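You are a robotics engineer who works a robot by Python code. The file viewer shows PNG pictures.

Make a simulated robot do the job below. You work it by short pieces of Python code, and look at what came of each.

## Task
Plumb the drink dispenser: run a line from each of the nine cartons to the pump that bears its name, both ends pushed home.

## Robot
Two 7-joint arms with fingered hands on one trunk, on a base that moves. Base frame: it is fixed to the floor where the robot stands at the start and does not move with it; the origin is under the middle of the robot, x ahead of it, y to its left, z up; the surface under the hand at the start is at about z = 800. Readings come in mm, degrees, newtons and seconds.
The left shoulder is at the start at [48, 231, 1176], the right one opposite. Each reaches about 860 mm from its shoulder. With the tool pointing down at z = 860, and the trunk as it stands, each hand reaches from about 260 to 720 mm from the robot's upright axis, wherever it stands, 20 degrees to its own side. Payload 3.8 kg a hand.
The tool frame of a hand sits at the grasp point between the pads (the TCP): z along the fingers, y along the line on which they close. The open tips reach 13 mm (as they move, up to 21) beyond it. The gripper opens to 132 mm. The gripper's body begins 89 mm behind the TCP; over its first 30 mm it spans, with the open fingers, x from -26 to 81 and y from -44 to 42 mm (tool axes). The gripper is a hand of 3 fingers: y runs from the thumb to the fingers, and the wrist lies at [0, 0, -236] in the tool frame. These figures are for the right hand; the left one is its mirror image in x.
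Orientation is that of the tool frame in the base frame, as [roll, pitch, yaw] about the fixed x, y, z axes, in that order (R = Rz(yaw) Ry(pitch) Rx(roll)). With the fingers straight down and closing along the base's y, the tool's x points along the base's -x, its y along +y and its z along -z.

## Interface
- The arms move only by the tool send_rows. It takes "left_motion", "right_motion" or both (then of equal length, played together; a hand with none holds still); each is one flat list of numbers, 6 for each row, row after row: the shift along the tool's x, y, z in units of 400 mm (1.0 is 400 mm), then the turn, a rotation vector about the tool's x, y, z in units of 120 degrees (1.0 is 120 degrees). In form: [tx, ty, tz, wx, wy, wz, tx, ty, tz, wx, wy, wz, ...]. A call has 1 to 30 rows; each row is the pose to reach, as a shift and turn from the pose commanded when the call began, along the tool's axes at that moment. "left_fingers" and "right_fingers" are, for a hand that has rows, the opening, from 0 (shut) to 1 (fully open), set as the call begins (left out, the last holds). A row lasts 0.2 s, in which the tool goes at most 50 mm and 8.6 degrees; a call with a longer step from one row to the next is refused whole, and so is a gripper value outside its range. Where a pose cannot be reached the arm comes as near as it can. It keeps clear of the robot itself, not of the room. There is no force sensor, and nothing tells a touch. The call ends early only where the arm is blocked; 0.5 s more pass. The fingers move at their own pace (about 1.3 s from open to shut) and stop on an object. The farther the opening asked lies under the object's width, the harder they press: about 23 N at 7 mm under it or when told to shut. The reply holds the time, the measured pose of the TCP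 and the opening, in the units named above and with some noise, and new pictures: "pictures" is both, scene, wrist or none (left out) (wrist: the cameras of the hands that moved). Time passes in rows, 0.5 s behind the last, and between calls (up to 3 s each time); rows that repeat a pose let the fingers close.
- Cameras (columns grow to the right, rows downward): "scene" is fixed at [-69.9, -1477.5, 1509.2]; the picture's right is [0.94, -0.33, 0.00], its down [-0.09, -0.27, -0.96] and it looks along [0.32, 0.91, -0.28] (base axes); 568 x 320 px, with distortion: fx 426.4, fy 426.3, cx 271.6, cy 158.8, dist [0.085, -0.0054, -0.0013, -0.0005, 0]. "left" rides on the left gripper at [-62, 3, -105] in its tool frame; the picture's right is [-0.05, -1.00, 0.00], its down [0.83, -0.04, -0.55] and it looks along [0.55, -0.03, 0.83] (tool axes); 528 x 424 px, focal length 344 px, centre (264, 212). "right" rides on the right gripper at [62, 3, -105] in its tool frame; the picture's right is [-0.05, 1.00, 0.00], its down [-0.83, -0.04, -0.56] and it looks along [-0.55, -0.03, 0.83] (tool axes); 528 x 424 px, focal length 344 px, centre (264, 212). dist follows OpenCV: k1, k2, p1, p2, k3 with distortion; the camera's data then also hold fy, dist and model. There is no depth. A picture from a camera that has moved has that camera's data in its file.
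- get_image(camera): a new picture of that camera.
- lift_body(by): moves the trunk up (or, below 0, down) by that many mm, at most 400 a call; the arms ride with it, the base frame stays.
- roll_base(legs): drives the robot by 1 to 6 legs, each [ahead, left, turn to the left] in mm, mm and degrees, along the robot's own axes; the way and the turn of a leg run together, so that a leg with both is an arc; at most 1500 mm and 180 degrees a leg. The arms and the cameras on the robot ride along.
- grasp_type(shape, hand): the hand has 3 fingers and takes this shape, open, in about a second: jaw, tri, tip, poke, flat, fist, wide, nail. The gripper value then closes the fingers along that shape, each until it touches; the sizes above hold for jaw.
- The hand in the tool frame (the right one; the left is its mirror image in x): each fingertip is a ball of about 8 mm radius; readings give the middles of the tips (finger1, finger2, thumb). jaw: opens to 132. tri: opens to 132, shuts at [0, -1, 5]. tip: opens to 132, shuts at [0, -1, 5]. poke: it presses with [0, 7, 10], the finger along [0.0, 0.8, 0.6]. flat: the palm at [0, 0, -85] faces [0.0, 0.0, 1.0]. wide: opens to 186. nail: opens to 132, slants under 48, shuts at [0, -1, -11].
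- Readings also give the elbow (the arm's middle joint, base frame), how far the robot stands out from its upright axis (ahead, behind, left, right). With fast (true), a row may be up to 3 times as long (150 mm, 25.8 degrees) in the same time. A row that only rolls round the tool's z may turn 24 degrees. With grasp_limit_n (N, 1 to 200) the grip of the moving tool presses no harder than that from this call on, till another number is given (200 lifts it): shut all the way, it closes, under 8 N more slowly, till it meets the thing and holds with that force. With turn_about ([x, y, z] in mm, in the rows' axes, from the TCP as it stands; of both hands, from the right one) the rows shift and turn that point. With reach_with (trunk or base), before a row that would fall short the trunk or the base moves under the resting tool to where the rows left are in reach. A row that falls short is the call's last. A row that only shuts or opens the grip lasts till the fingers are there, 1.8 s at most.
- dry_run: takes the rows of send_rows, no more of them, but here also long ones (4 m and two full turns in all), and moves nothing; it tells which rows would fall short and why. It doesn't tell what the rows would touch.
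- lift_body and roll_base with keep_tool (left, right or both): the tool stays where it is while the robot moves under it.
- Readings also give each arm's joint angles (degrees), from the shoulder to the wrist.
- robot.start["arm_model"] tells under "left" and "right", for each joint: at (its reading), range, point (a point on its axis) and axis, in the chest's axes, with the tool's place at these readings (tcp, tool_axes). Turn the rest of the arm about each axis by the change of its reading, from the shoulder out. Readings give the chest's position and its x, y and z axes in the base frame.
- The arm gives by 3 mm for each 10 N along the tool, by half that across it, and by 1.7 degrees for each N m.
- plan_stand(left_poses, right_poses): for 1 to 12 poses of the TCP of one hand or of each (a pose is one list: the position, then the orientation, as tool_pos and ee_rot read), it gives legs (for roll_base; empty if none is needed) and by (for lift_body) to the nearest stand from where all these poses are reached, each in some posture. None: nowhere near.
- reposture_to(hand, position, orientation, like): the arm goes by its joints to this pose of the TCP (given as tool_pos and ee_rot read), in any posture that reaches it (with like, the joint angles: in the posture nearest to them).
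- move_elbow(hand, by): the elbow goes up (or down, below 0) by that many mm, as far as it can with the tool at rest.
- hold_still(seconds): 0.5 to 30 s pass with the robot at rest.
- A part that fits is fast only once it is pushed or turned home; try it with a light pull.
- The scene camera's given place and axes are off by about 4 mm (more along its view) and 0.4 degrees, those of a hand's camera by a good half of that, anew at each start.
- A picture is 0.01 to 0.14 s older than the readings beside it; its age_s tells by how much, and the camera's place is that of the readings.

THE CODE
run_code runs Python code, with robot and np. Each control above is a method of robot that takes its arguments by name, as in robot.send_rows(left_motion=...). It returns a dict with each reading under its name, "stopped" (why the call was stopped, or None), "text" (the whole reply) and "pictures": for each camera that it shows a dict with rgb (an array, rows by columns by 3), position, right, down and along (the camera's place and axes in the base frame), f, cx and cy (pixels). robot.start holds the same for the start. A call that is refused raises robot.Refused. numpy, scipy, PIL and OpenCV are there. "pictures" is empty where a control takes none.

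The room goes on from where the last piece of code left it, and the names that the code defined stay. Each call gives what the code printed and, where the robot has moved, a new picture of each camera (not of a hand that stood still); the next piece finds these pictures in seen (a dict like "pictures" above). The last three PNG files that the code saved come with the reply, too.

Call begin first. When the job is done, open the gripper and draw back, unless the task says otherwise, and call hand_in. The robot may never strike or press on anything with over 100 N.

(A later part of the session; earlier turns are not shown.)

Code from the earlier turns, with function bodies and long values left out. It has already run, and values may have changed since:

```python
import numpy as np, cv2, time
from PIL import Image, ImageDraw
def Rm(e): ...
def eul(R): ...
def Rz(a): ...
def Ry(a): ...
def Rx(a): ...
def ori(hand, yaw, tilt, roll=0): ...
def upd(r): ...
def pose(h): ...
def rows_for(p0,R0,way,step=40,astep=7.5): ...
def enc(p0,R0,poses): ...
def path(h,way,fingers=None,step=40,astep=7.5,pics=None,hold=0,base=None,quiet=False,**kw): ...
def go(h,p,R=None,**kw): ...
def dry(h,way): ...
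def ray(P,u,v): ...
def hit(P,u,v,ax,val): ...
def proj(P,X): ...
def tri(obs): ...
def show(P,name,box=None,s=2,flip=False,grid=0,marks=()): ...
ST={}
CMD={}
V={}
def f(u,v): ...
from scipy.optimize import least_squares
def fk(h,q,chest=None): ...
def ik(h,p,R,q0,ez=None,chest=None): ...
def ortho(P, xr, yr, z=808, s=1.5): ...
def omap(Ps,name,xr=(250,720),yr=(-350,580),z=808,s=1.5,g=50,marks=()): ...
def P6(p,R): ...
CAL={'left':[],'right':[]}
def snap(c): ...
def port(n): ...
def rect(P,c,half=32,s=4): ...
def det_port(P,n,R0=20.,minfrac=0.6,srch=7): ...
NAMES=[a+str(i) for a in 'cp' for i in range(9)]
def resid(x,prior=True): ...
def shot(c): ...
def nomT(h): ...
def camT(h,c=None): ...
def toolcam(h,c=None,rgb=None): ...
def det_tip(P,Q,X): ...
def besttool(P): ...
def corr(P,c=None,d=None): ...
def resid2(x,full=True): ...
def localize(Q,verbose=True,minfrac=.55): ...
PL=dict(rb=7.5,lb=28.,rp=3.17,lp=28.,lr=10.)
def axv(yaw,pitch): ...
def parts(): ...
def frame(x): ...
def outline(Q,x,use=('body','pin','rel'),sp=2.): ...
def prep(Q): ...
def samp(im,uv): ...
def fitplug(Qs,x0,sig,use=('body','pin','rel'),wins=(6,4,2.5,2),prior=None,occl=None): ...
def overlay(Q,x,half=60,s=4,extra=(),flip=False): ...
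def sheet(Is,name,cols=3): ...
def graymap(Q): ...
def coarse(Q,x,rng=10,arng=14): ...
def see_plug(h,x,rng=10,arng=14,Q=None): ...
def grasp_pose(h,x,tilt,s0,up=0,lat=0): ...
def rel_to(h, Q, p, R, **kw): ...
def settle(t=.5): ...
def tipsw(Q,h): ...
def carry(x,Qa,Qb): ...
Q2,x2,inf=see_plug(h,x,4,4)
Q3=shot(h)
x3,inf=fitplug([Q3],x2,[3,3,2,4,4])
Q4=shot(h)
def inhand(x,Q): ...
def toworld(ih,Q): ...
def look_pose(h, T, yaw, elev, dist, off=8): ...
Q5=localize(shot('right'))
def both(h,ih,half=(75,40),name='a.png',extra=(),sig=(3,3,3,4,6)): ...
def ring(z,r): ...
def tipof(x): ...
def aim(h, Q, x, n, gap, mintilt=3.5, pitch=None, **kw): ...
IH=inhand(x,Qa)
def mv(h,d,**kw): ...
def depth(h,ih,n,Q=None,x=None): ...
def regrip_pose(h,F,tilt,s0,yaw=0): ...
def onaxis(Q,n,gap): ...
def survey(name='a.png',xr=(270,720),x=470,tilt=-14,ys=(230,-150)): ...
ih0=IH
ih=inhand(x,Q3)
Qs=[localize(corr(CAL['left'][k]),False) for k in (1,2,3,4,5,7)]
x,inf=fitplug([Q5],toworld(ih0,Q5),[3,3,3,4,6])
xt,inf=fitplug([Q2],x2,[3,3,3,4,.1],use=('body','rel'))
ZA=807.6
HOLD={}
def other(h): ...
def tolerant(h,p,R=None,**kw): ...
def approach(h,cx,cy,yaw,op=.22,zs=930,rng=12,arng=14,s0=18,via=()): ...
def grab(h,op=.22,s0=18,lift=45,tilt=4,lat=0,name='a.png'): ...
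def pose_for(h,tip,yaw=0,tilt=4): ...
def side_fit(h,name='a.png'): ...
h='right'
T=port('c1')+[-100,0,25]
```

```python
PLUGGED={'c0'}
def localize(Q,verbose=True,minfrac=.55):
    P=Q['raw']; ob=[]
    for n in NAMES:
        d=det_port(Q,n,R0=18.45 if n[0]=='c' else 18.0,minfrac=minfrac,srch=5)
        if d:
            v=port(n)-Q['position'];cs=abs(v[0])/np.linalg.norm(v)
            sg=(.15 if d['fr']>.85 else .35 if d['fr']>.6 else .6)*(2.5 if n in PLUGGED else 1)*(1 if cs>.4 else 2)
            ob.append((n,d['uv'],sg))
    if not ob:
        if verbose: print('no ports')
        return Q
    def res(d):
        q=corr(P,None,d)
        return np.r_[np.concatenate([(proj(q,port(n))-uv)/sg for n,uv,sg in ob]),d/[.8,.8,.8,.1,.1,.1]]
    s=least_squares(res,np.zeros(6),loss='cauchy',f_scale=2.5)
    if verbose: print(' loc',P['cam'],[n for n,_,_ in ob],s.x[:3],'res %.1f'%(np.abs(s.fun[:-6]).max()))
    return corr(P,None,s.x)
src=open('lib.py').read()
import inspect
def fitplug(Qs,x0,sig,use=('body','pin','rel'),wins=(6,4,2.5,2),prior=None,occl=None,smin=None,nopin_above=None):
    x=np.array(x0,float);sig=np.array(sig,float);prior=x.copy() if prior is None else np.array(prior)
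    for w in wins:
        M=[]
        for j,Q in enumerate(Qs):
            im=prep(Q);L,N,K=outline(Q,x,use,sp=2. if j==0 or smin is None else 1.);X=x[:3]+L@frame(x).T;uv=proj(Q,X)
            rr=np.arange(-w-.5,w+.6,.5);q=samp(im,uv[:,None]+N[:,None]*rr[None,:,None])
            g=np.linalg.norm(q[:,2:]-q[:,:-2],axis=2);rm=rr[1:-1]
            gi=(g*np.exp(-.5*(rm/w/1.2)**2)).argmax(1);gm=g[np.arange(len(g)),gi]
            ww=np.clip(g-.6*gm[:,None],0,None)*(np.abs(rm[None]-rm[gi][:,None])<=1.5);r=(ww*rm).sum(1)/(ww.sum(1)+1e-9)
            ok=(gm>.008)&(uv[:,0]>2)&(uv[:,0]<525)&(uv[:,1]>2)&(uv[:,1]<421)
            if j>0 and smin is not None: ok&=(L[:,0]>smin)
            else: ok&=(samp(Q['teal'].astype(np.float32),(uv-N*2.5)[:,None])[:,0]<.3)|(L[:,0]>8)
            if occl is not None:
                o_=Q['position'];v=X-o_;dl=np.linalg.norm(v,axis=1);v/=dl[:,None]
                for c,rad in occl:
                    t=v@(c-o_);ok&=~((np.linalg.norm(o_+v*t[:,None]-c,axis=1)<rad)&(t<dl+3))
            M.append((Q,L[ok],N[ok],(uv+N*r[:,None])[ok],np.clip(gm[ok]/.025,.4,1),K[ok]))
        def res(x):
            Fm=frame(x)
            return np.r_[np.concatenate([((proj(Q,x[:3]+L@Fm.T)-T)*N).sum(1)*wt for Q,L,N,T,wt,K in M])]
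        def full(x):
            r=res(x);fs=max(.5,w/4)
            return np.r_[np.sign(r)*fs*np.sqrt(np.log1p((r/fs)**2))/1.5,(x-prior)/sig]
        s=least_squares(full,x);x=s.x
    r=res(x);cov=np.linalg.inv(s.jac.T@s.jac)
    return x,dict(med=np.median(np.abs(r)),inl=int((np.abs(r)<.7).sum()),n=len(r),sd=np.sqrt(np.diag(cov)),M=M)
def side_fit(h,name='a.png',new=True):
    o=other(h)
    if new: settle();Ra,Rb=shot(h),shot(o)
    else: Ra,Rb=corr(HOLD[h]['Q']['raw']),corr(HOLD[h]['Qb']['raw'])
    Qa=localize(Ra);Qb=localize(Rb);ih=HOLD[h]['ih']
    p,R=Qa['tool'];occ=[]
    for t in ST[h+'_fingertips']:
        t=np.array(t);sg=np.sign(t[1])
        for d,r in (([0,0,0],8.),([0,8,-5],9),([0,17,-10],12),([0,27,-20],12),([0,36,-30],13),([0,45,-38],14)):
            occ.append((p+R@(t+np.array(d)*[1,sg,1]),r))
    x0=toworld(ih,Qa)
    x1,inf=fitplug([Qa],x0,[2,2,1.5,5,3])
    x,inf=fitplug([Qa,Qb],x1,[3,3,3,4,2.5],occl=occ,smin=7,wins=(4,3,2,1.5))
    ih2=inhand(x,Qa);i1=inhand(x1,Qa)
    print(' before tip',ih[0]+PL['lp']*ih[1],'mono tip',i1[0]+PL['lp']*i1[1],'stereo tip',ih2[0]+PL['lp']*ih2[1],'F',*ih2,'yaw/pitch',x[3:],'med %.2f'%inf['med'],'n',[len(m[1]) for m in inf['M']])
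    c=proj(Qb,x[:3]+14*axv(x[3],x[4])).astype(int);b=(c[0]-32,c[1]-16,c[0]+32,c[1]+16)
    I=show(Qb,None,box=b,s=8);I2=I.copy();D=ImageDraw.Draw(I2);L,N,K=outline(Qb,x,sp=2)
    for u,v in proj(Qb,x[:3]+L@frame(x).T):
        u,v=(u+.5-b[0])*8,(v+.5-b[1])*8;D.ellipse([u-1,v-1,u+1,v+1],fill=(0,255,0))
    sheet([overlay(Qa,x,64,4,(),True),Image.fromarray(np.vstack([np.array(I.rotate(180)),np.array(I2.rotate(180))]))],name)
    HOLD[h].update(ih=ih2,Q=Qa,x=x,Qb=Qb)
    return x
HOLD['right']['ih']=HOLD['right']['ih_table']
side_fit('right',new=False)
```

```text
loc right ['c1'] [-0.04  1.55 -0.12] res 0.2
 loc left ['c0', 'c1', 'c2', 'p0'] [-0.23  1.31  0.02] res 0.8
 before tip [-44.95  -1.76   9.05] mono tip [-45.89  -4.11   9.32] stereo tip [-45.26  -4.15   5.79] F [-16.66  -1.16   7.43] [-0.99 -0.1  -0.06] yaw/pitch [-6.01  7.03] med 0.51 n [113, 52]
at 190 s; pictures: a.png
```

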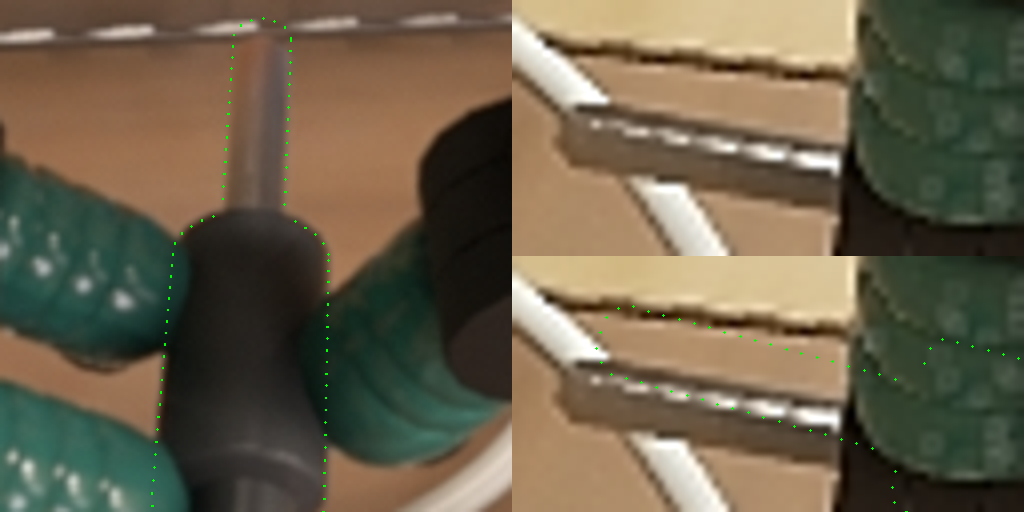

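```python
PL['rp']=3.05
def edgescore(Q,x,smin,occ):
    im=prep(Q);L,N,K=outline(Q,x,('pin',),sp=1.);X=x[:3]+L@frame(x).T;uv=proj(Q,X)
    ok=L[:,0]>smin
    o_=Q['position'];v=X-o_;dl=np.linalg.norm(v,axis=1);v/=dl[:,None]
    for c,rad in occ:
        t=v@(c-o_);ok&=~((np.linalg.norm(o_+v*t[:,None]-c,axis=1)<rad)&(t<dl+3))
    q=samp(im,uv[:,None]+N[:,None]*np.array([-1.,1.])[None,:,None]);g=np.minimum(np.linalg.norm(q[:,1]-q[:,0],axis=1),.05)
    tip=ok&(L[:,0]>PL['lp']-1.4);up=ok&~tip&(N[:,1]>0);dn=ok&~tip&(N[:,1]<=0)
    m=lambda k:g[k].mean() if k.any() else .005
    return (m(up)*m(dn))**.4*m(tip)**.2
def side_fit(h,name='a.png',new=True,manual=None):
    o=other(h)
    if new: settle();Ra,Rb=shot(h),shot(o)
    else: Ra,Rb=corr(HOLD[h]['Q']['raw']),corr(HOLD[h]['Qb']['raw'])
    Qa=localize(Ra);Qb=localize(Rb);ih=HOLD[h]['ih0']
    p,R=Qa['tool'];occ=[]
    for t in ST[h+'_fingertips']:
        t=np.array(t);sg=np.sign(t[1])
        for d,r in (([0,0,0],8.),([0,8,-5],9),([0,17,-10],12),([0,27,-20],12),([0,36,-30],13),([0,45,-38],14)):
            occ.append((p+R@(t+np.array(d)*[1,sg,1]),r))
    x0=toworld(ih,Qa)
    x1,inf=fitplug([Qa],x0,[2,2,1.5,5,3])
    t1=tipof(x1);ry=t1-Qa['position'];ry/=np.linalg.norm(ry)
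    cand=[]
    for d in np.arange(-4,6.1,.5):
        for dx in (-1,0,1):
          for dp in np.arange(-6,8.1,2):
            xx=x1.copy();xx[4]+=dp;xx[:3]=t1+ry*d+dx*axv(x1[3],0)-PL['lp']*axv(xx[3],xx[4])
            cand.append((edgescore(Qb,xx,7,occ)*np.exp(-(d/12)**2-(dp/30)**2-(dx/5)**2),xx))
    cand.sort(key=lambda c:-c[0]);x=cand[0][1]
    c=proj(Qb,x1[:3]+14*axv(x1[3],x1[4])).astype(int);b=(c[0]-32,c[1]-16,c[0]+32,c[1]+16)
    if manual is None:
        x,inf=fitplug([Qa,Qb],x,[3,3,3,4,2.5],occl=occ,smin=7,wins=(2,1.5,1.5))
    else:
        # manual: tip-end centre and a second point on the pin's centre line, in the upper right panel's pixels (panel-relative)
        uv=[np.array([b[0]+(512-m[0])/8-.5,b[1]+(256-m[1])/8-.5]) for m in manual]
        def res(x):
            a,bb=proj(Qb,tipof(x)),proj(Qb,x[:3]);d=(bb-a)/np.linalg.norm(bb-a);n=np.array([-d[1],d[0]])
            return np.r_[((a-uv[0])@n)/.3,((a-uv[0])@d)/1.,((uv[1]-a)@n)/.3,(proj(Qa,tipof(x))-proj(Qa,t1))/[.4,1.5],(proj(Qa,x[:3]-28*axv(x[3],x[4]))-proj(Qa,x1[:3]-28*axv(x1[3],x1[4])))/[.4,3],(x[4]-x1[4])/3]
        x=least_squares(res,x1).x
    ih2=inhand(x,Qa);i1=inhand(x1,Qa)
    print(' before tip',ih[0]+PL['lp']*ih[1],'mono tip',i1[0]+PL['lp']*i1[1],'stereo tip',ih2[0]+PL['lp']*ih2[1],'F',*ih2,'yaw/pitch',x[3:],'score %.3f'%cand[0][0])
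    I=show(Qb,None,box=b,s=8);I2=I.copy();D=ImageDraw.Draw(I2);L,N,K=outline(Qb,x,sp=2)
    for u,v in proj(Qb,x[:3]+L@frame(x).T):
        u,v=(u+.5-b[0])*8,(v+.5-b[1])*8;D.ellipse([u-1,v-1,u+1,v+1],fill=(0,255,0))
    sheet([Image.fromarray(np.vstack([np.array(I.rotate(180)),np.array(I2.rotate(180))])),overlay(Qa,x,64,4,(),True)],name)
    HOLD[h].update(ih=ih2,Q=Qa,x=x,Qb=Qb)
    return x
HOLD['right']['ih0']=HOLD['right']['ih_table']
side_fit('right',new=False)
```

```text
loc right ['c1'] [-0.04  1.55 -0.12] res 0.2
 loc left ['c0', 'c1', 'c2', 'p0'] [-0.23  1.31  0.02] res 0.8
 before tip [-44.95  -1.76   9.05] mono tip [-45.79  -4.2    9.04] stereo tip [-48.46  -4.45  11.68] F [-19.82  -1.52  12.09] [-0.99 -0.1  -0.01] yaw/pitch [-5.86  4.6 ] score 0.042
at 190 s; pictures: a.png
```

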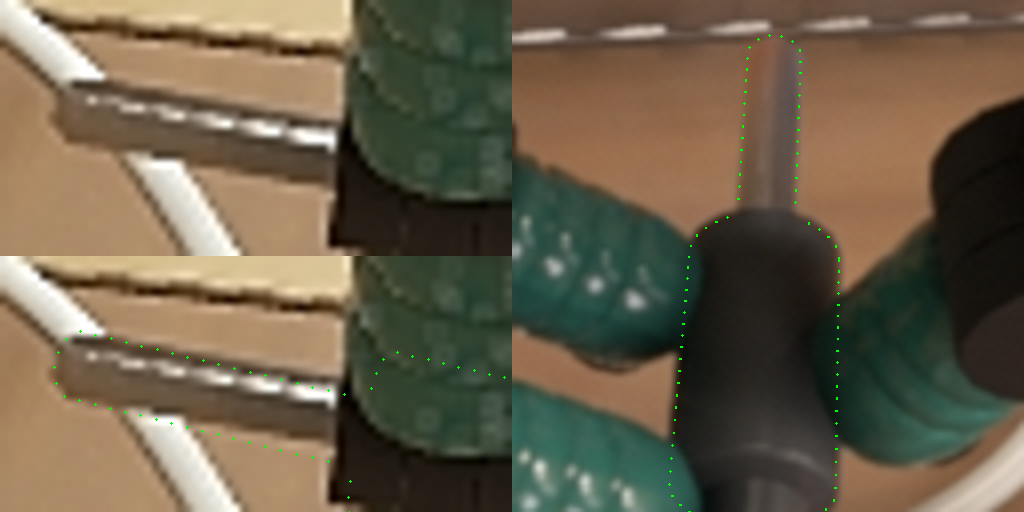

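```python
def set_ih(h,Q,ztip,pitch_t):
    # mono fit, with the tip's depth in the hand and the pitch in the hand fixed
    ih=HOLD[h]['ih'];x1,inf=fitplug([Q],toworld(ih,Q),[2,2,1.5,5,3])
    i1=inhand(x1,Q);t=i1[0]+PL['lp']*i1[1];c=camT(h)[0];t=c+(t-c)*(ztip-c[2])/(t[2]-c[2])
    a=i1[1].copy();a[2]=pitch_t;a/=np.linalg.norm(a)
    HOLD[h]['ih']=(t-PL['lp']*a,a);print(' mono tip',i1[0]+PL['lp']*i1[1],i1[1],'-> tip',t,'med %.2f'%inf['med'])
    return toworld(HOLD[h]['ih'],Q)
def line_up(h,n,ztip,pitch_t=.05,name='a.png'):
    p,R=pose_for(h,port(n)-[22,0,0]);go(h,p,R,step=15);settle()
    Q=localize(shot(h));x=set_ih(h,Q,ztip,pitch_t)
    aim(h,Q,x,n,10,step=6);settle()
    Q=localize(shot(h));x=set_ih(h,Q,ztip,pitch_t);print(' tip-port',tipof(x)-port(n),x[3:])
    aim(h,Q,x,n,4,step=3);settle()
    Q2=localize(shot(h));x2=toworld(HOLD[h]['ih'],Q2);print(' tip-port',tipof(x2)-port(n),x2[3:])
    HOLD[h].update(Q=Q2,x=x2)
    Is=[overlay(Q,x,70,3.2,[port(n)],True),overlay(Q2,x2,70,3.2,[port(n)],True)]
    if name: sheet(Is,name)
    return Is
def probe(h,n,d=5):
    Q,x=HOLD[h]['Q'],HOLD[h]['x'];e=tipof(x)-port(n)
    c0=CMD[h][0].copy()
    path(h,[(c0+[1,-e[1],-e[2]*.7],CMD[h][1]),(c0+[d-e[0],-e[1],-e[2]*.7],CMD[h][1])],step=1.5);settle()
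    Q2=localize(shot(h),minfrac=.4)
    # advance seen in the picture, supposing the hand kept its commanded height
    o,r=ray(Q2,*proj(Q2,port(n)));zc=Q['position'][2]+(CMD[h][0]-c0)[2];xc=port(n)[0]-r[0]*(port(n)[2]-zc)/r[2]
    adv=xc-Q['position'][0];x2=toworld(HOLD[h]['ih'],Q2)
    print(' commanded %.1f advanced %.1f'%((CMD[h][0]-c0)[0],adv),'tip-port',tipof(x2)-port(n),'w',ST[h+'_width'])
    HOLD[h].update(Q2=Q2,x2=x2,depth=e[0]+adv,cdepth=d)
    return overlay(Q2,x2,70,3.2,[port(n)],True)
go('left',[560,120,1020],ori('left',-30,20))
Is=line_up('right','c1',10.6)
sheet(Is+[probe('right','c1')],'a.png')
```

```text
left at [ 560.7  121.2 1020. ] err [0.7 1.2 0. ] ang 0.30 w 66.0 t 192.1
right at [ 642.7 -154.2  860.2] err [-1.24  0.69 -1.07] ang 0.33 w 11.3 t 193.7
 loc right ['c1'] [ 0.52 -0.77  0.81] res 0.1
 mono tip [-47.77  -4.61   9.62] [-0.99 -0.11 -0.04] -> tip [-48.72  -4.69  10.6 ] med 0.46
right at [ 656.2 -159.4  859.3] err [ 0.11  0.5  -1.72] ang 0.13 w 11.3 t 195.3
 loc right ['c1'] [ 0.76 -0.19  0.99] res 0.1
 mono tip [-46.74  -4.7   10.05] [-0.99 -0.11  0.01] -> tip [-47.28  -4.75  10.6 ] med 0.31
 tip-port [-10.68   0.3   -0.69] [-0.09  0.93]
right at [ 663.1 -159.7  860.2] err [ 0.29  0.58 -1.75] ang 0.22 w 11.3 t 196.8
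 loc right ['c1'] [ 0.27 -0.54  0.28] res 0.1
 tip-port [-4.77 -0.13  0.46] [-0.13  0.43]
right at [ 671.2 -159.7  860.7] err [-1.37  0.45 -0.93] ang 0.22 w 11.3 t 198.8
 loc right ['c1'] [ 0.54 -0.23  0.55] res 0.1
 commanded 9.8 advanced 10.0 tip-port [ 4.78 -0.16  0.67] w 11.3
at 199 s; pictures: scene, right, left, a.png
```

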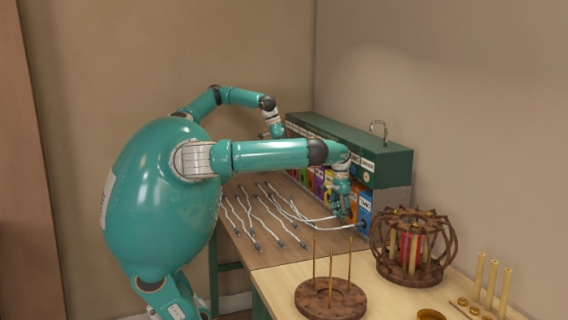

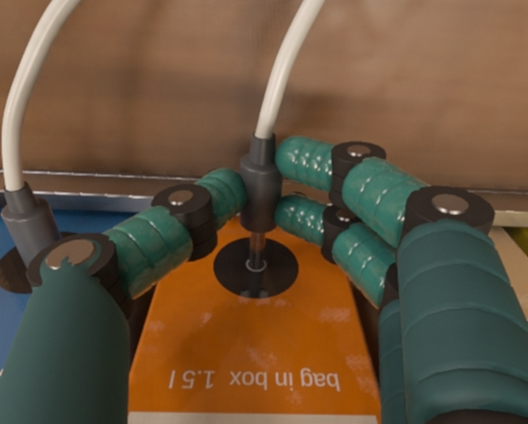

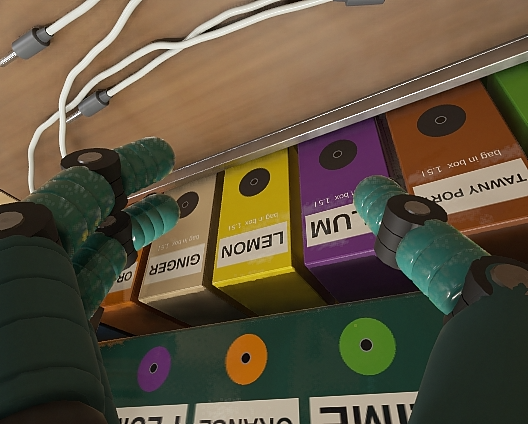

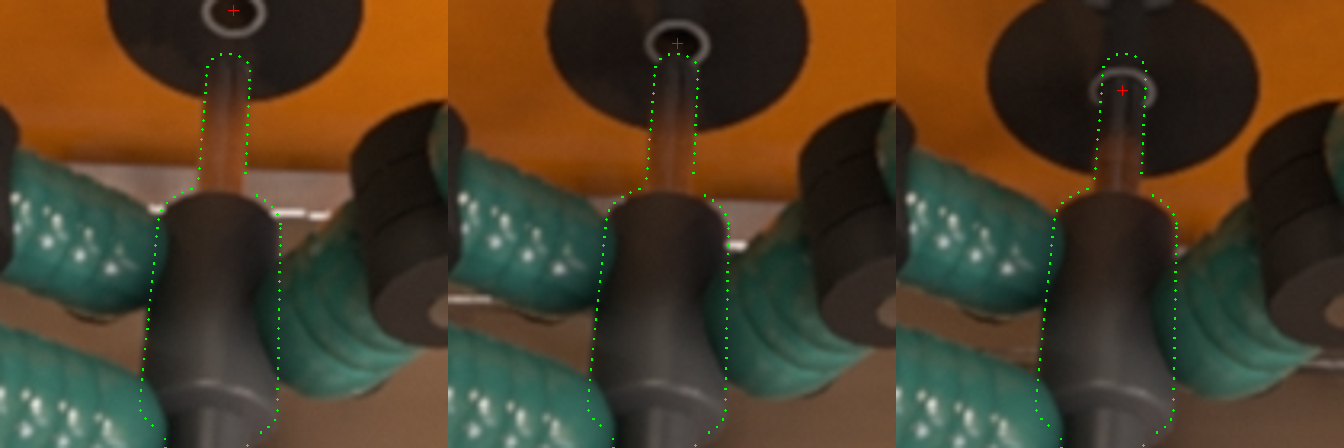

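```python
def onaxis(Q,n,gap,verbose=True):
    pc=port(n);rb=PL['rb'];PL['rb']=7.95
    best=None
    for g in (gap-2.5,gap,gap+2.5):
        xx,inf=fitplug([Q],np.r_[pc-[g,0,0],0,0],[4,.5,.05,1,.05],use=('body','rel'),wins=(5,3,2))
        if best is None or inf['inl']>best[1]['inl']: best=(xx,inf)
    xx,inf=best;PL['rb']=rb
    if verbose: print(' gap %.2f dy %.2f yaw %.1f'%(pc[0]-xx[0],xx[1]-pc[1],xx[3]),'med %.2f inl %d/%d'%(inf['med'],inf['inl'],inf['n']),'tool',Q['tool'][0]-pc)
    return xx
def seat(h,n,name='a.png',retreat=(-45,0,70),tilt=16,first=True):
    pc=port(n);Is=[]
    if first:
        mv(h,[19.5-HOLD[h]['cdepth'],0,0],step=2,quiet=True);settle()
        Q=localize(shot(h),False,.35);d=tipof(toworld(HOLD[h]['ih'],Q))-pc;print(' depth',d)
        assert d[0]>12,'pin not in'
        go(h,CMD[h][0],fingers=.27,hold=3,quiet=True);settle()
        Q=localize(shot(h),False,.35);x=onaxis(Q,n,PL['lp']-d[0]);Is.append(overlay(Q,x,65,3,[pc],True))
    else:
        Q=localize(shot(h),False,.35);x=onaxis(Q,n,HOLD[h]['gap'])
    assert 5<pc[0]-x[0]<17 or not first,'gap odd'
    rel_to(h,Q,*regrip_pose(h,np.r_[x[0],pc[1:]],tilt,22.5),step=8,astep=5,quiet=True);settle()
    Q=localize(shot(h),False,.35);x=onaxis(Q,n,pc[0]-x[0]);Is.append(overlay(Q,x,65,3,[pc],True))
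    p,R=regrip_pose(h,np.r_[x[0],pc[1:]],tilt,22.5);p[2]+=.5
    rel_to(h,Q,p,R,quiet=True);c0=CMD[h][0].copy();gap0=gap=pc[0]-x[0]
    go(h,c0,fingers=0,hold=4,quiet=True);print(' tips',ST[h+'_fingertips'])
    adv=0;prev=None;t0=p[0]
    steps=[gap0+3,2,2,1.5,1.5,1.5,1.5]
    for i,d in enumerate(steps):
        mv(h,[d,0,0],step=1.5,quiet=True);adv+=d;settle()
        Q=localize(shot(h),False,.3);tx=Q['tool'][0][0]
        x=onaxis(Q,n,max(gap0-(tx-t0),0));gap=pc[0]-x[0];lag=adv-(tx-t0);print('   lag %.1f'%lag)
        if (gap<.3 and lag>6.8) or lag>9.3: break
    Is.append(overlay(Q,x,65,3,[pc],True))
    mv(h,[-max(lag-.7,0),0,0],step=2.5,quiet=True)
    go(h,CMD[h][0],fingers=.3,hold=3,quiet=True);settle()
    PLUGGED.add(n)
    Q=localize(shot(h),False,.3);x=onaxis(Q,n,gap);Is.append(overlay(Q,x,65,3,[pc],True));HOLD[h]['gap']=gap=pc[0]-x[0]
    sheet(Is,name,4)
    if gap<.9 and retreat is not None:
        c,R=CMD[h];path(h,[(c+[-6,0,18],R),(c+np.array(retreat),R)],step=15,quiet=True)
    print(n,'final gap %.2f'%gap)
    return gap
seat('right','c1')
```

```text
depth [15.94  0.36  2.14]
 gap 12.03 dy 0.25 yaw -0.1 med 0.41 inl 68/105 tool [-27.88  -0.48   8.45]
 gap 11.93 dy 0.20 yaw -0.1 med 0.24 inl 67/86 tool [-35.57   1.05   3.6 ]
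 tips [[11.4, 9.9, 4.7], [-11.6, 14.1, 5.3], [0.0, -13.3, 4.2]]
 gap 0.77 dy -0.01 yaw -0.4 med 0.38 inl 41/58 tool [-24.88  -0.01   4.14]
   lag 4.2
 gap -0.35 dy 0.01 yaw -0.5 med 0.37 inl 47/57 tool [-23.67   0.08   4.07]
   lag 5.0
 gap -1.03 dy -0.02 yaw -0.6 med 0.43 inl 45/57 tool [-22.88   0.15   4.26]
   lag 6.2
 gap -0.94 dy -0.03 yaw -0.5 med 0.34 inl 45/58 tool [-22.54   0.14   3.82]
   lag 7.3
 gap -0.45 dy 0.23 yaw -0.6 med 0.48 inl 53/86 tool [-22.61  -0.18   4.11]
c1 final gap -0.45
at 220 s; pictures: scene, right, a.png
```

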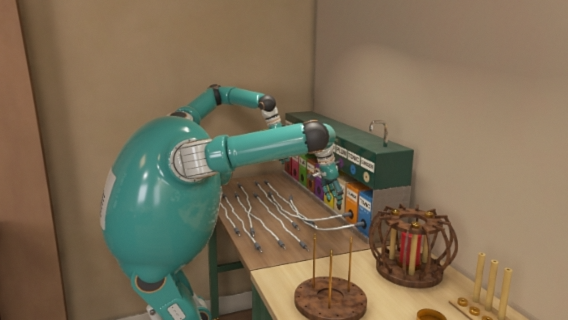

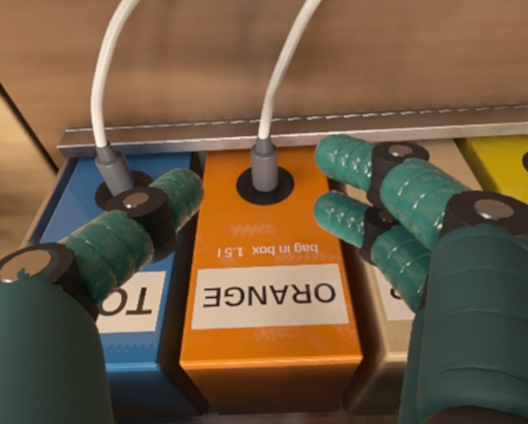

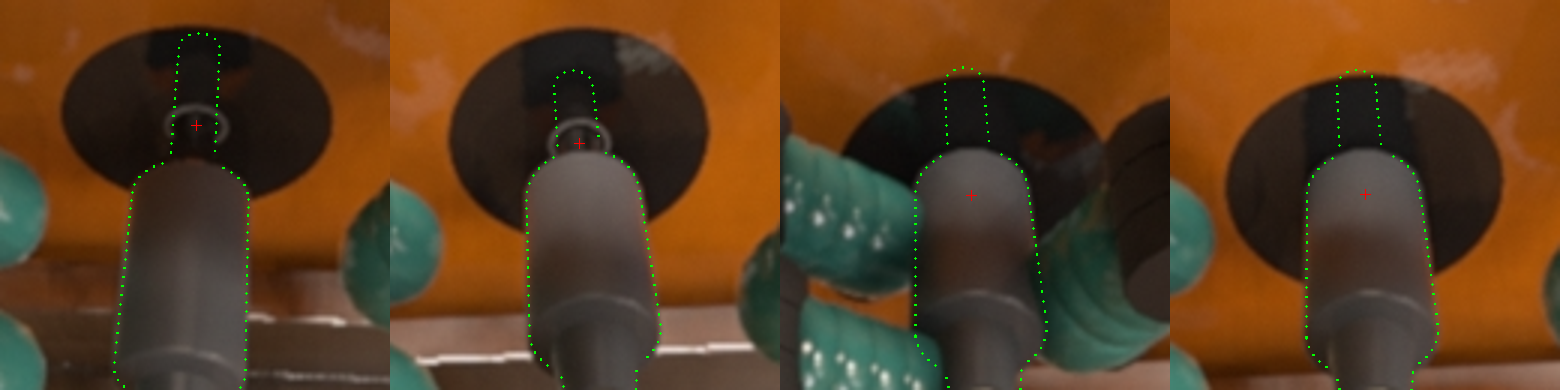

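```python
def survey(name='a.png',xr=(270,720),x=460,tilt=-16,ys=(240,-120)):
    for h,y in zip(('left','right'),ys):
        go(h,[x,y,1100],ori(h,0,tilt),quiet=True);upd(robot.grasp_type(shape='wide',hand=h))
    settle();print('elbow',ST['left_elbow'])
    A,B=shot('left'),shot('right')
    for h in ('left','right'): upd(robot.grasp_type(shape='jaw',hand=h))
    omap([A,B],name,xr=xr,z=808,s=1.5)
    return A,B
SA,SB=survey()
```

```text
elbow [300.1, 427.5, 1279.7]
at 228 s; pictures: scene, right, left, a.png
```

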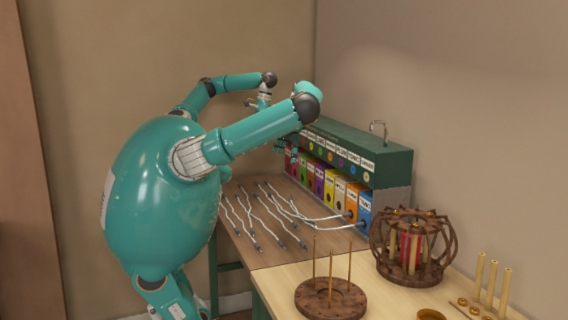

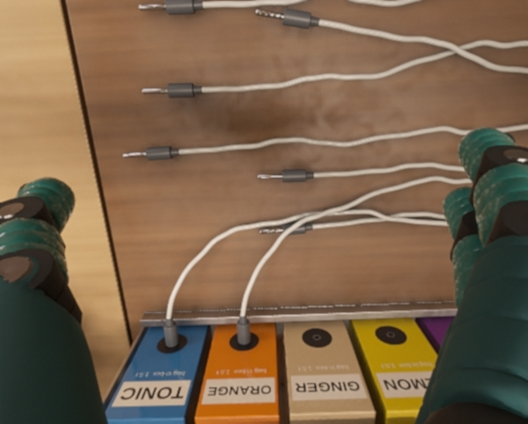

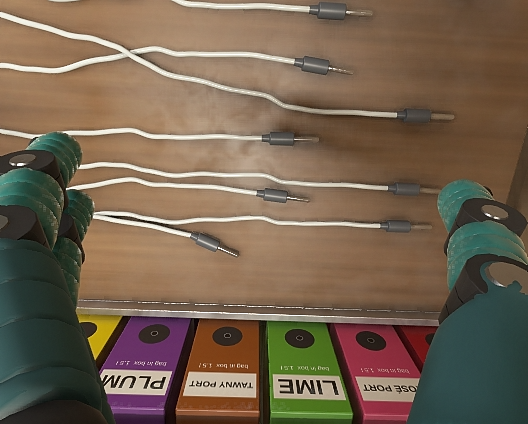

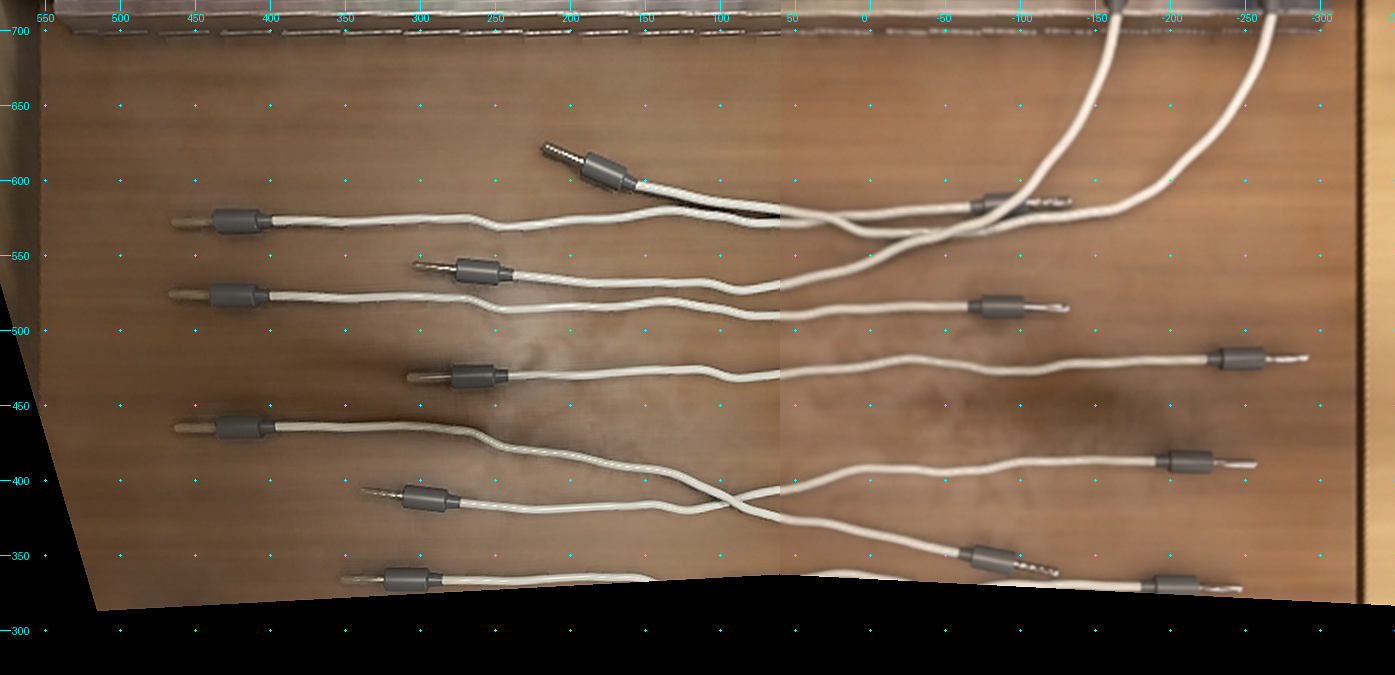

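```python
def base_to(x,y,hd=0):
    bx,by,bh=ST['robot x, y, heading'];d=Rz(-bh)@np.array([x-bx,y-by,0])
    r=upd(robot.roll_base(legs=[[float(d[0]),float(d[1]),float(hd-bh)]]));CMD.clear();settle(1)
    print('base',ST['robot x, y, heading'],r['stopped'],ST['stands out'])
    for h in('left','right'): CMD[h]=pose(h)
go('right',[450,-300,1120],ori('right',0,10),fingers=.3)
base_to(85,-190)
print(dry('left',[([600,165,815],ori('left',68,4)),([690,-159,1040],ori('left',0,4)),([693,-159,1036],ori('left',0,16))]))
approach('left',606,177,68)
grab('left')
```

```text
right at [ 451.4 -299.6 1117.5] err [ 1.4  0.4 -2.5] ang 0.34 w 48.3 t 229.7
base [79.0, -67.6, 0.1] stopped in leg 1: the robot was blocked (the scanner: something stands in the base's way); the commanded pose is now the measured one [506.0, 280.0, 562.0, 566.0]
left hand would fall short: row 2 (row 2: the arm is stretched; short by 26.0 mm and 4.0 degrees; another posture of the arm reaches the last pose; with reach_with the robot looks for a place from which the rows are in reach)
left fingertips at the last pose, as now bent (base frame): [[683.0, -233.0, 1027.0], [706.0, -234.0, 1034.0], [694.0, -84.0, 1031.0]]
left at [603.3 173.6 859.4] err [-1.54  0.79  0.57] ang 0.22 w 53.2 t 236.4
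 plug [611.44 191.12 807.69  66.8   -0.  ] sc 1.15 med 0.09 inl 80/81
 elbow [395.7, 351.4, 1197.2]
 plug [612.55 190.68 807.96  66.14  -0.01] sc 1.14 med 0.21 inl 93/93
left at [606.7 173.4 815.9] err [ 0.94 -0.24  2.28] ang 0.32 w 29.0 t 239.5
left at [607.4 173.2 815.5] err [ 1.64 -0.44  1.88] ang 0.09 w 9.1 t 241.3
 closed [18.49 -2.57  8.42] [ 0.98 -0.17  0.07] tips [[-11.8, 14.1, 5.2], [12.0, 11.7, 4.4], [-0.3, -12.1, 4.1]]
left at [604.4 172.9 858.1] err [-1.36 -0.74 -0.52] ang 0.07 w 9.1 t 242.9
 lifted [17.92 -2.43  8.63] [ 0.98 -0.18  0.06] med 0.28 inl 84
at 243 s; pictures: scene, right, left, a.png
```

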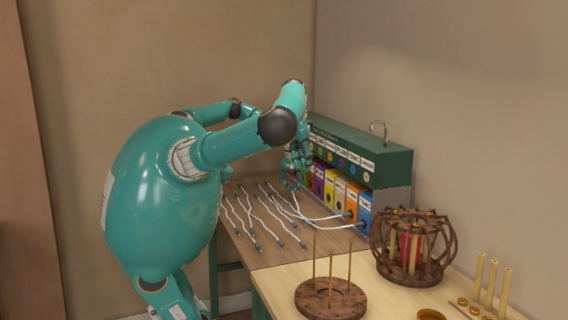

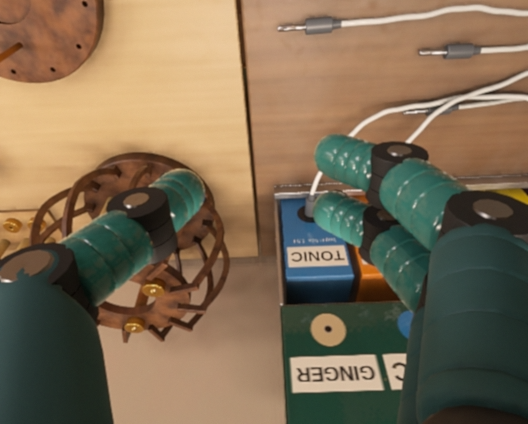

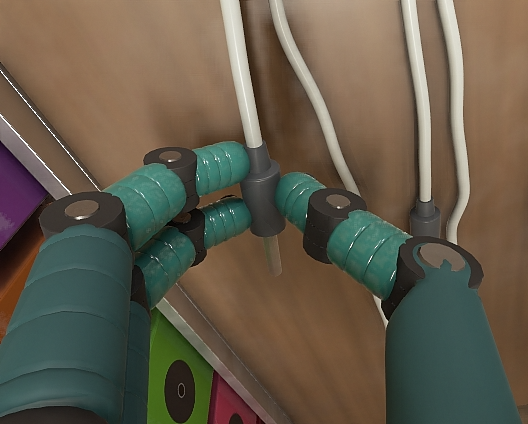

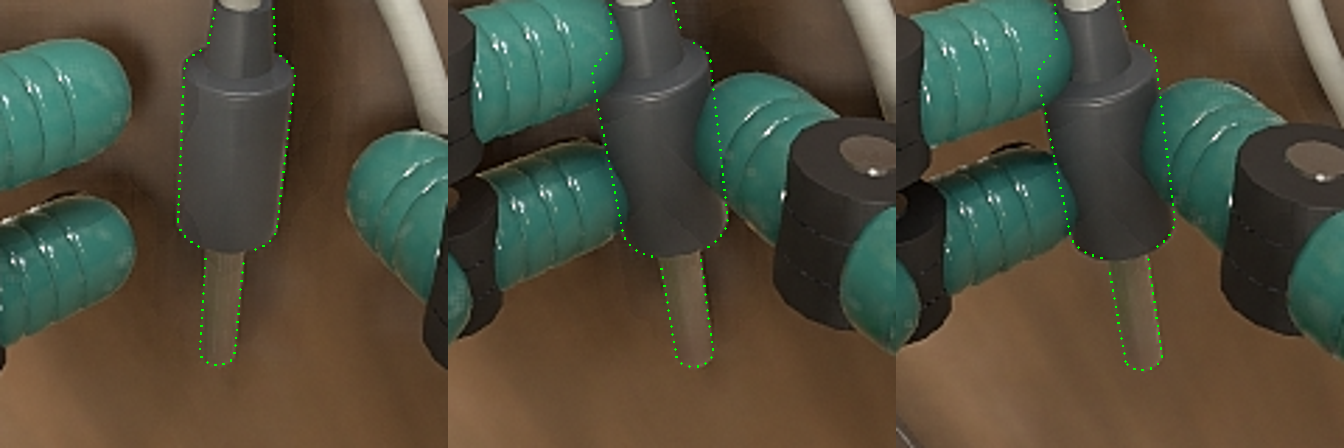

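```python
def pose_for(h,tip,yaw=None,tilt=4):
    ih=HOLD[h]['ih'];roll=HOLD[h].get('roll',0)
    R=ori(h,0,tilt);a=R@ih[1];R=Rx(roll)@Rz(-np.degrees(np.arctan2(a[1],a[0])))@R
    if yaw is not None: R=Rz(yaw)@R
    return np.array(tip,float)-R@(ih[0]+PL['lp']*ih[1]),R
def regrip_pose(h,F,tilt,s0,yaw=0):
    R=ori(h,yaw,tilt,HOLD[h].get('roll',0));c=np.array(F)-s0*axv(yaw,0)
    return c-R@np.array([0,-.5,4.4]),R
h='left';HOLD[h]['roll']=-22
way=[([590,130,900],ori(h,52,4)),([585,10,985],ori(h,20,4,-10)),pose_for(h,port('p1')-[70,0,0])]
print(dry(h,way+[pose_for(h,port('p1')+[22,0,0]),regrip_pose(h,port('p1')+[9,0,0],16,22.5)]))
path(h,way,step=22);settle()
Q=localize(shot(h));x=set_ih(h,Q,11.2,.06);sheet([overlay(Q,x,70,4,(),True)],'a.png')
```

```text
every row is in reach
left fingertips at the last pose, as now bent (base frame): [[690.0, -175.0, 1032.0], [713.0, -170.0, 1038.0], [702.0, -149.0, 1027.0]]
left at [ 595.8 -156.6 1036.4] err [-1.89 -0.81 -1.32] ang 0.20 w 9.0 t 247.4
 loc left ['c1', 'c2', 'p0', 'p1'] [-0.02 -0.87  0.13] res 0.8
 mono tip [46.69 -7.07  9.89] [ 0.98 -0.17  0.05] -> tip [47.95 -7.18 11.2 ] med 0.40
at 248 s; pictures: scene, left, a.png
```

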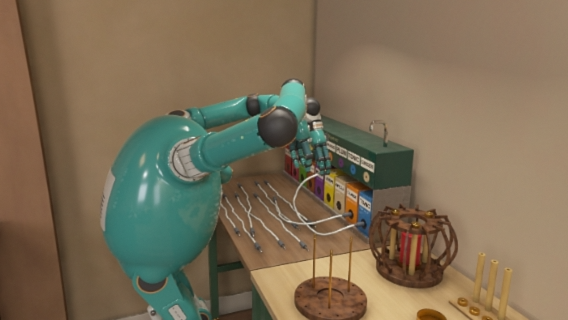

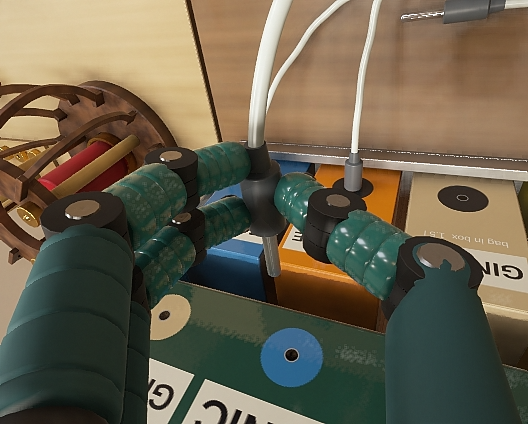

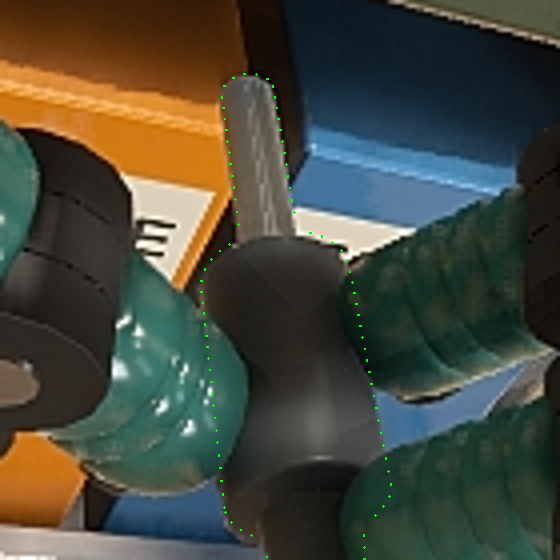

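```python
Is=line_up('left','p1',11.0,.06)
sheet(Is+[probe('left','p1')],'a.png')
```

```text
left at [ 643.7 -156.2 1036.5] err [-0.27 -0.92 -1.85] ang 0.26 w 8.9 t 249.2
 loc left ['c0', 'c1', 'c2', 'p1'] [-0.01 -0.62  0.29] res 1.6
 mono tip [47.36 -7.57  9.32] [ 0.98 -0.18  0.02] -> tip [49.   -7.73 11.  ] med 0.50
left at [ 655.1 -153.3 1038.5] err [ 0.37  0.19 -1.87] ang 0.33 w 8.9 t 250.6
 loc left ['c0', 'c1', 'c2', 'p1'] [ 0.51 -0.9   0.9 ] res 1.7
 mono tip [47.65 -7.58  8.14] [ 0.98 -0.18 -0.02] -> tip [50.48 -7.86 11.  ] med 0.34
 tip-port [-8.03  0.81  1.14] [0.58 0.16]
left at [ 658.7 -154.3 1037. ] err [-0.12 -0.52 -2.37] ang 0.29 w 8.9 t 251.8
 loc left ['c0', 'c1', 'c2', 'p1'] [ 0.39 -0.71  1.9 ] res 1.7
 tip-port [-3.6  -0.07 -0.44] [-0.25 -0.18]
left at [ 666.5 -154.9 1039.7] err [-0.92 -1.2   0.02] ang 0.23 w 8.9 t 253.9
 loc left ['c0', 'c1', 'c2', 'p1'] [ 0.76 -0.31  0.87] res 1.8
 commanded 8.6 advanced 9.5 tip-port [ 3.96 -0.04  1.47] w 8.9
at 255 s; pictures: scene, left, a.png
```

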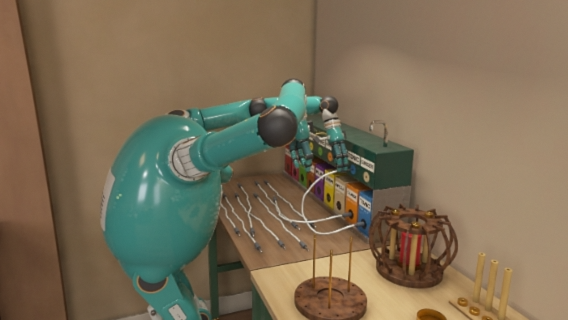

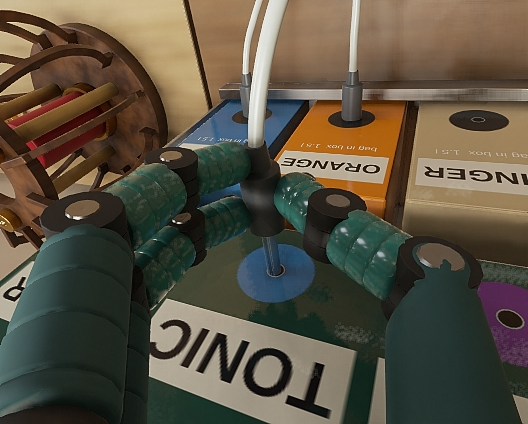

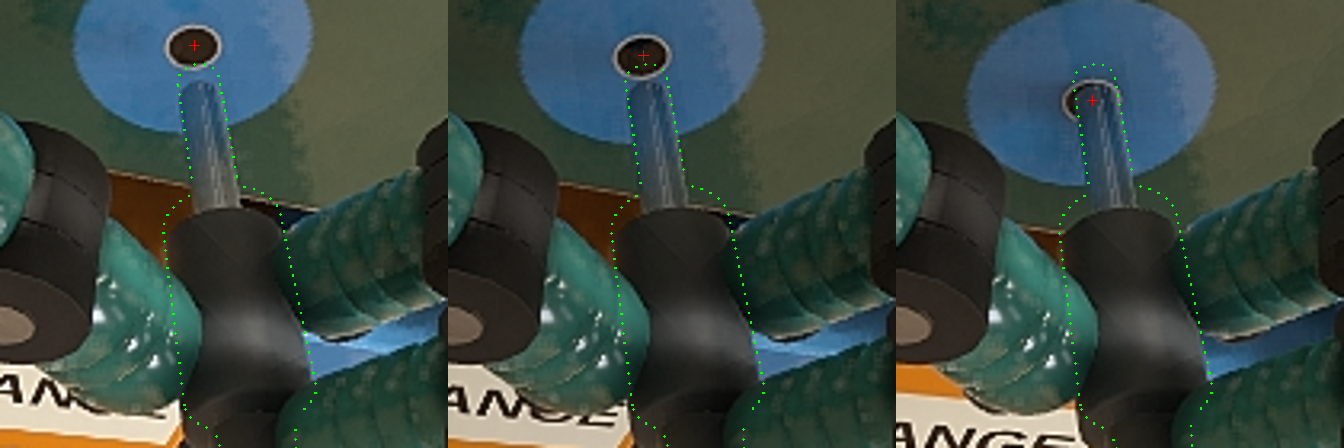

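```python
a=np.array([.983,-.175,.055]);a/=np.linalg.norm(a);HOLD['left']['ih']=(np.array([47.6,-7.3,10.8])-28.8*a,a)
Q=localize(shot('left'));x=toworld(HOLD['left']['ih'],Q);print(tipof(x)-port('p1'),x[3:])
c=proj(Q,port('p1'))
sheet([overlay(Q,x,64,4.5,[port('p1')],True),show(Q,None,box=(c[0]-24,c[1]-28,c[0]+24,c[1]+20),s=12,flip=True)],'a.png')
```

```text
loc left ['c0', 'c1', 'c2', 'p1'] [ 0.76 -0.31  0.88] res 1.8
[ 1.02 -0.04  1.51] [-0.56  0.24]
at 255 s; pictures: a.png
```

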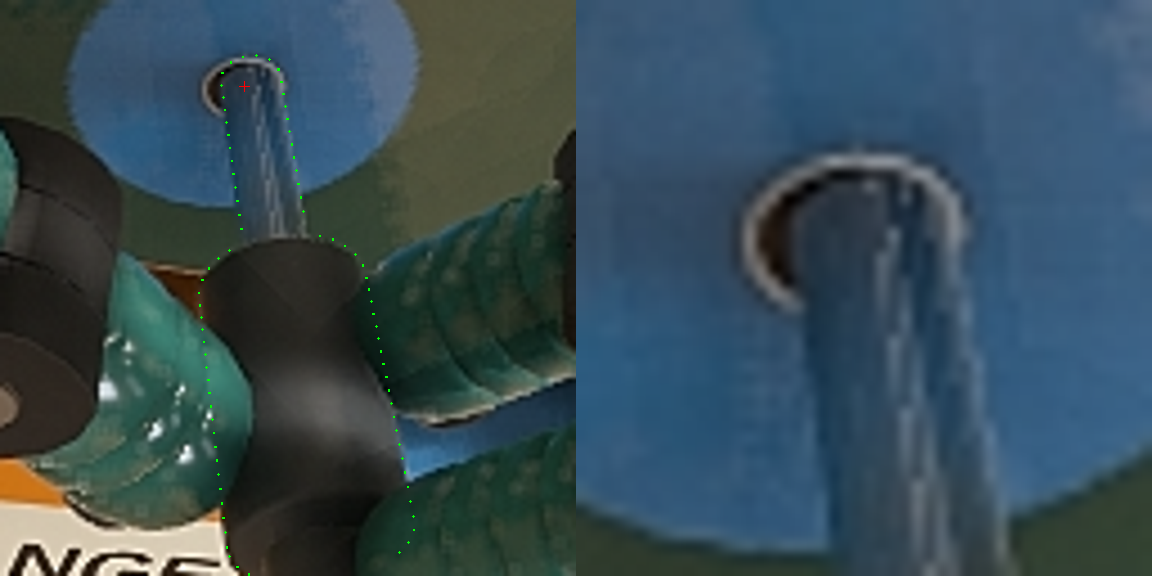

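```python
mv('left',[-.5,0,-1.3]);settle()
Q=localize(shot('left'));x=toworld(HOLD['left']['ih'],Q);print(tipof(x)-port('p1'),x[3:])
HOLD['left'].update(Q=Q,x=x)
I0=overlay(Q,x,70,3.2,[port('p1')],True)
sheet([I0,probe('left','p1',7)],'a.png')
```

```text
left at [ 667.8 -155.4 1037.6] err [ 0.88 -1.7  -0.78] ang 0.23 w 8.9 t 255.0
 loc left ['c0', 'c1', 'c2', 'p1'] [ 0.23 -0.62  0.59] res 0.9
[ 1.02  0.2  -0.4 ] [-0.43  0.33]
left at [ 673.9 -153.8 1037.9] err [ 1.    0.11 -0.76] ang 0.25 w 8.8 t 257.9
 loc left ['c0', 'c1', 'c2', 'p1'] [-0.09 -0.23  0.88] res 1.0
 commanded 6.0 advanced 5.9 tip-port [ 7.14  0.68 -0.33] w 8.8
at 259 s; pictures: scene, left, a.png
```

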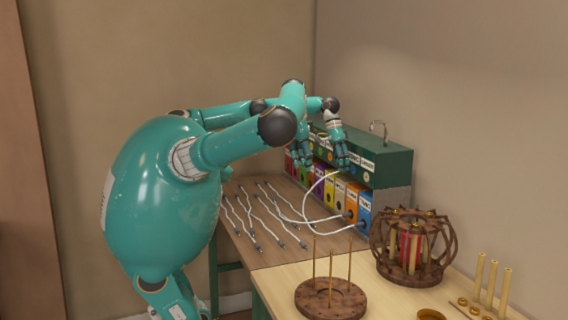

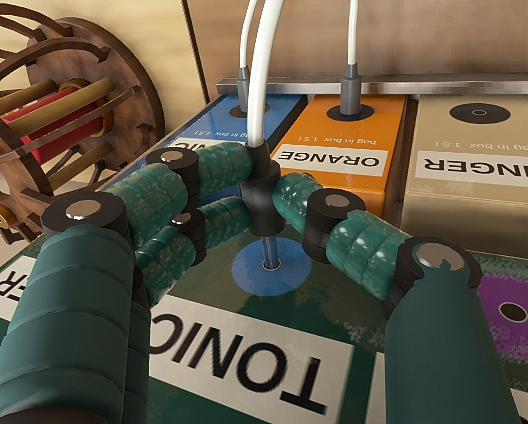

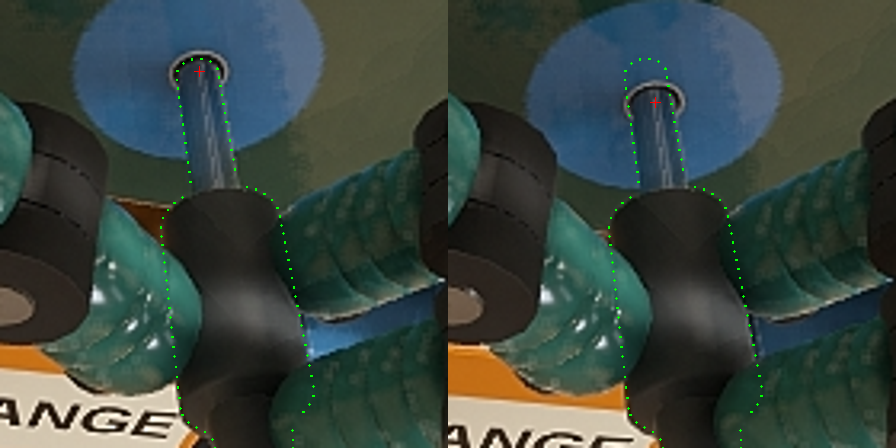

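```python
print('panel top',hit(corr(CAL['right'][0]),200,423,0,715)[2], hit(V['a'],*f(500,72),0,713))
mv('left',[0,-.4,0],quiet=True)
seat('left','p1',retreat=(-60,20,70))
```

```text
panel top 1118.6906883899633 [ 713.    -36.98 1128.44]
 depth [16.51 -0.53 -0.05]
 gap 13.74 dy 0.38 yaw -0.4 med 0.39 inl 61/94 tool [-29.58   4.37   6.85]
 gap 13.82 dy 0.36 yaw -0.2 med 0.28 inl 65/76 tool [-37.19   0.46   4.13]
 tips [[-11.9, 9.4, 4.5], [12.7, 13.0, 5.1], [-0.3, -13.9, 3.8]]
 gap 1.04 dy 0.01 yaw -0.4 med 0.12 inl 32/34 tool [-25.63   1.27   4.7 ]
   lag 4.9
 gap 0.05 dy -0.00 yaw -0.3 med 0.12 inl 32/35 tool [-24.47   1.09   4.52]
   lag 5.8
 gap 0.02 dy -0.06 yaw -0.3 med 0.11 inl 32/35 tool [-24.27   1.05   4.53]
   lag 7.6
 gap 0.75 dy 0.21 yaw -0.2 med 0.53 inl 48/72 tool [-23.49   1.78   4.55]
p1 final gap 0.75
at 278 s; pictures: scene, left, a.png
```

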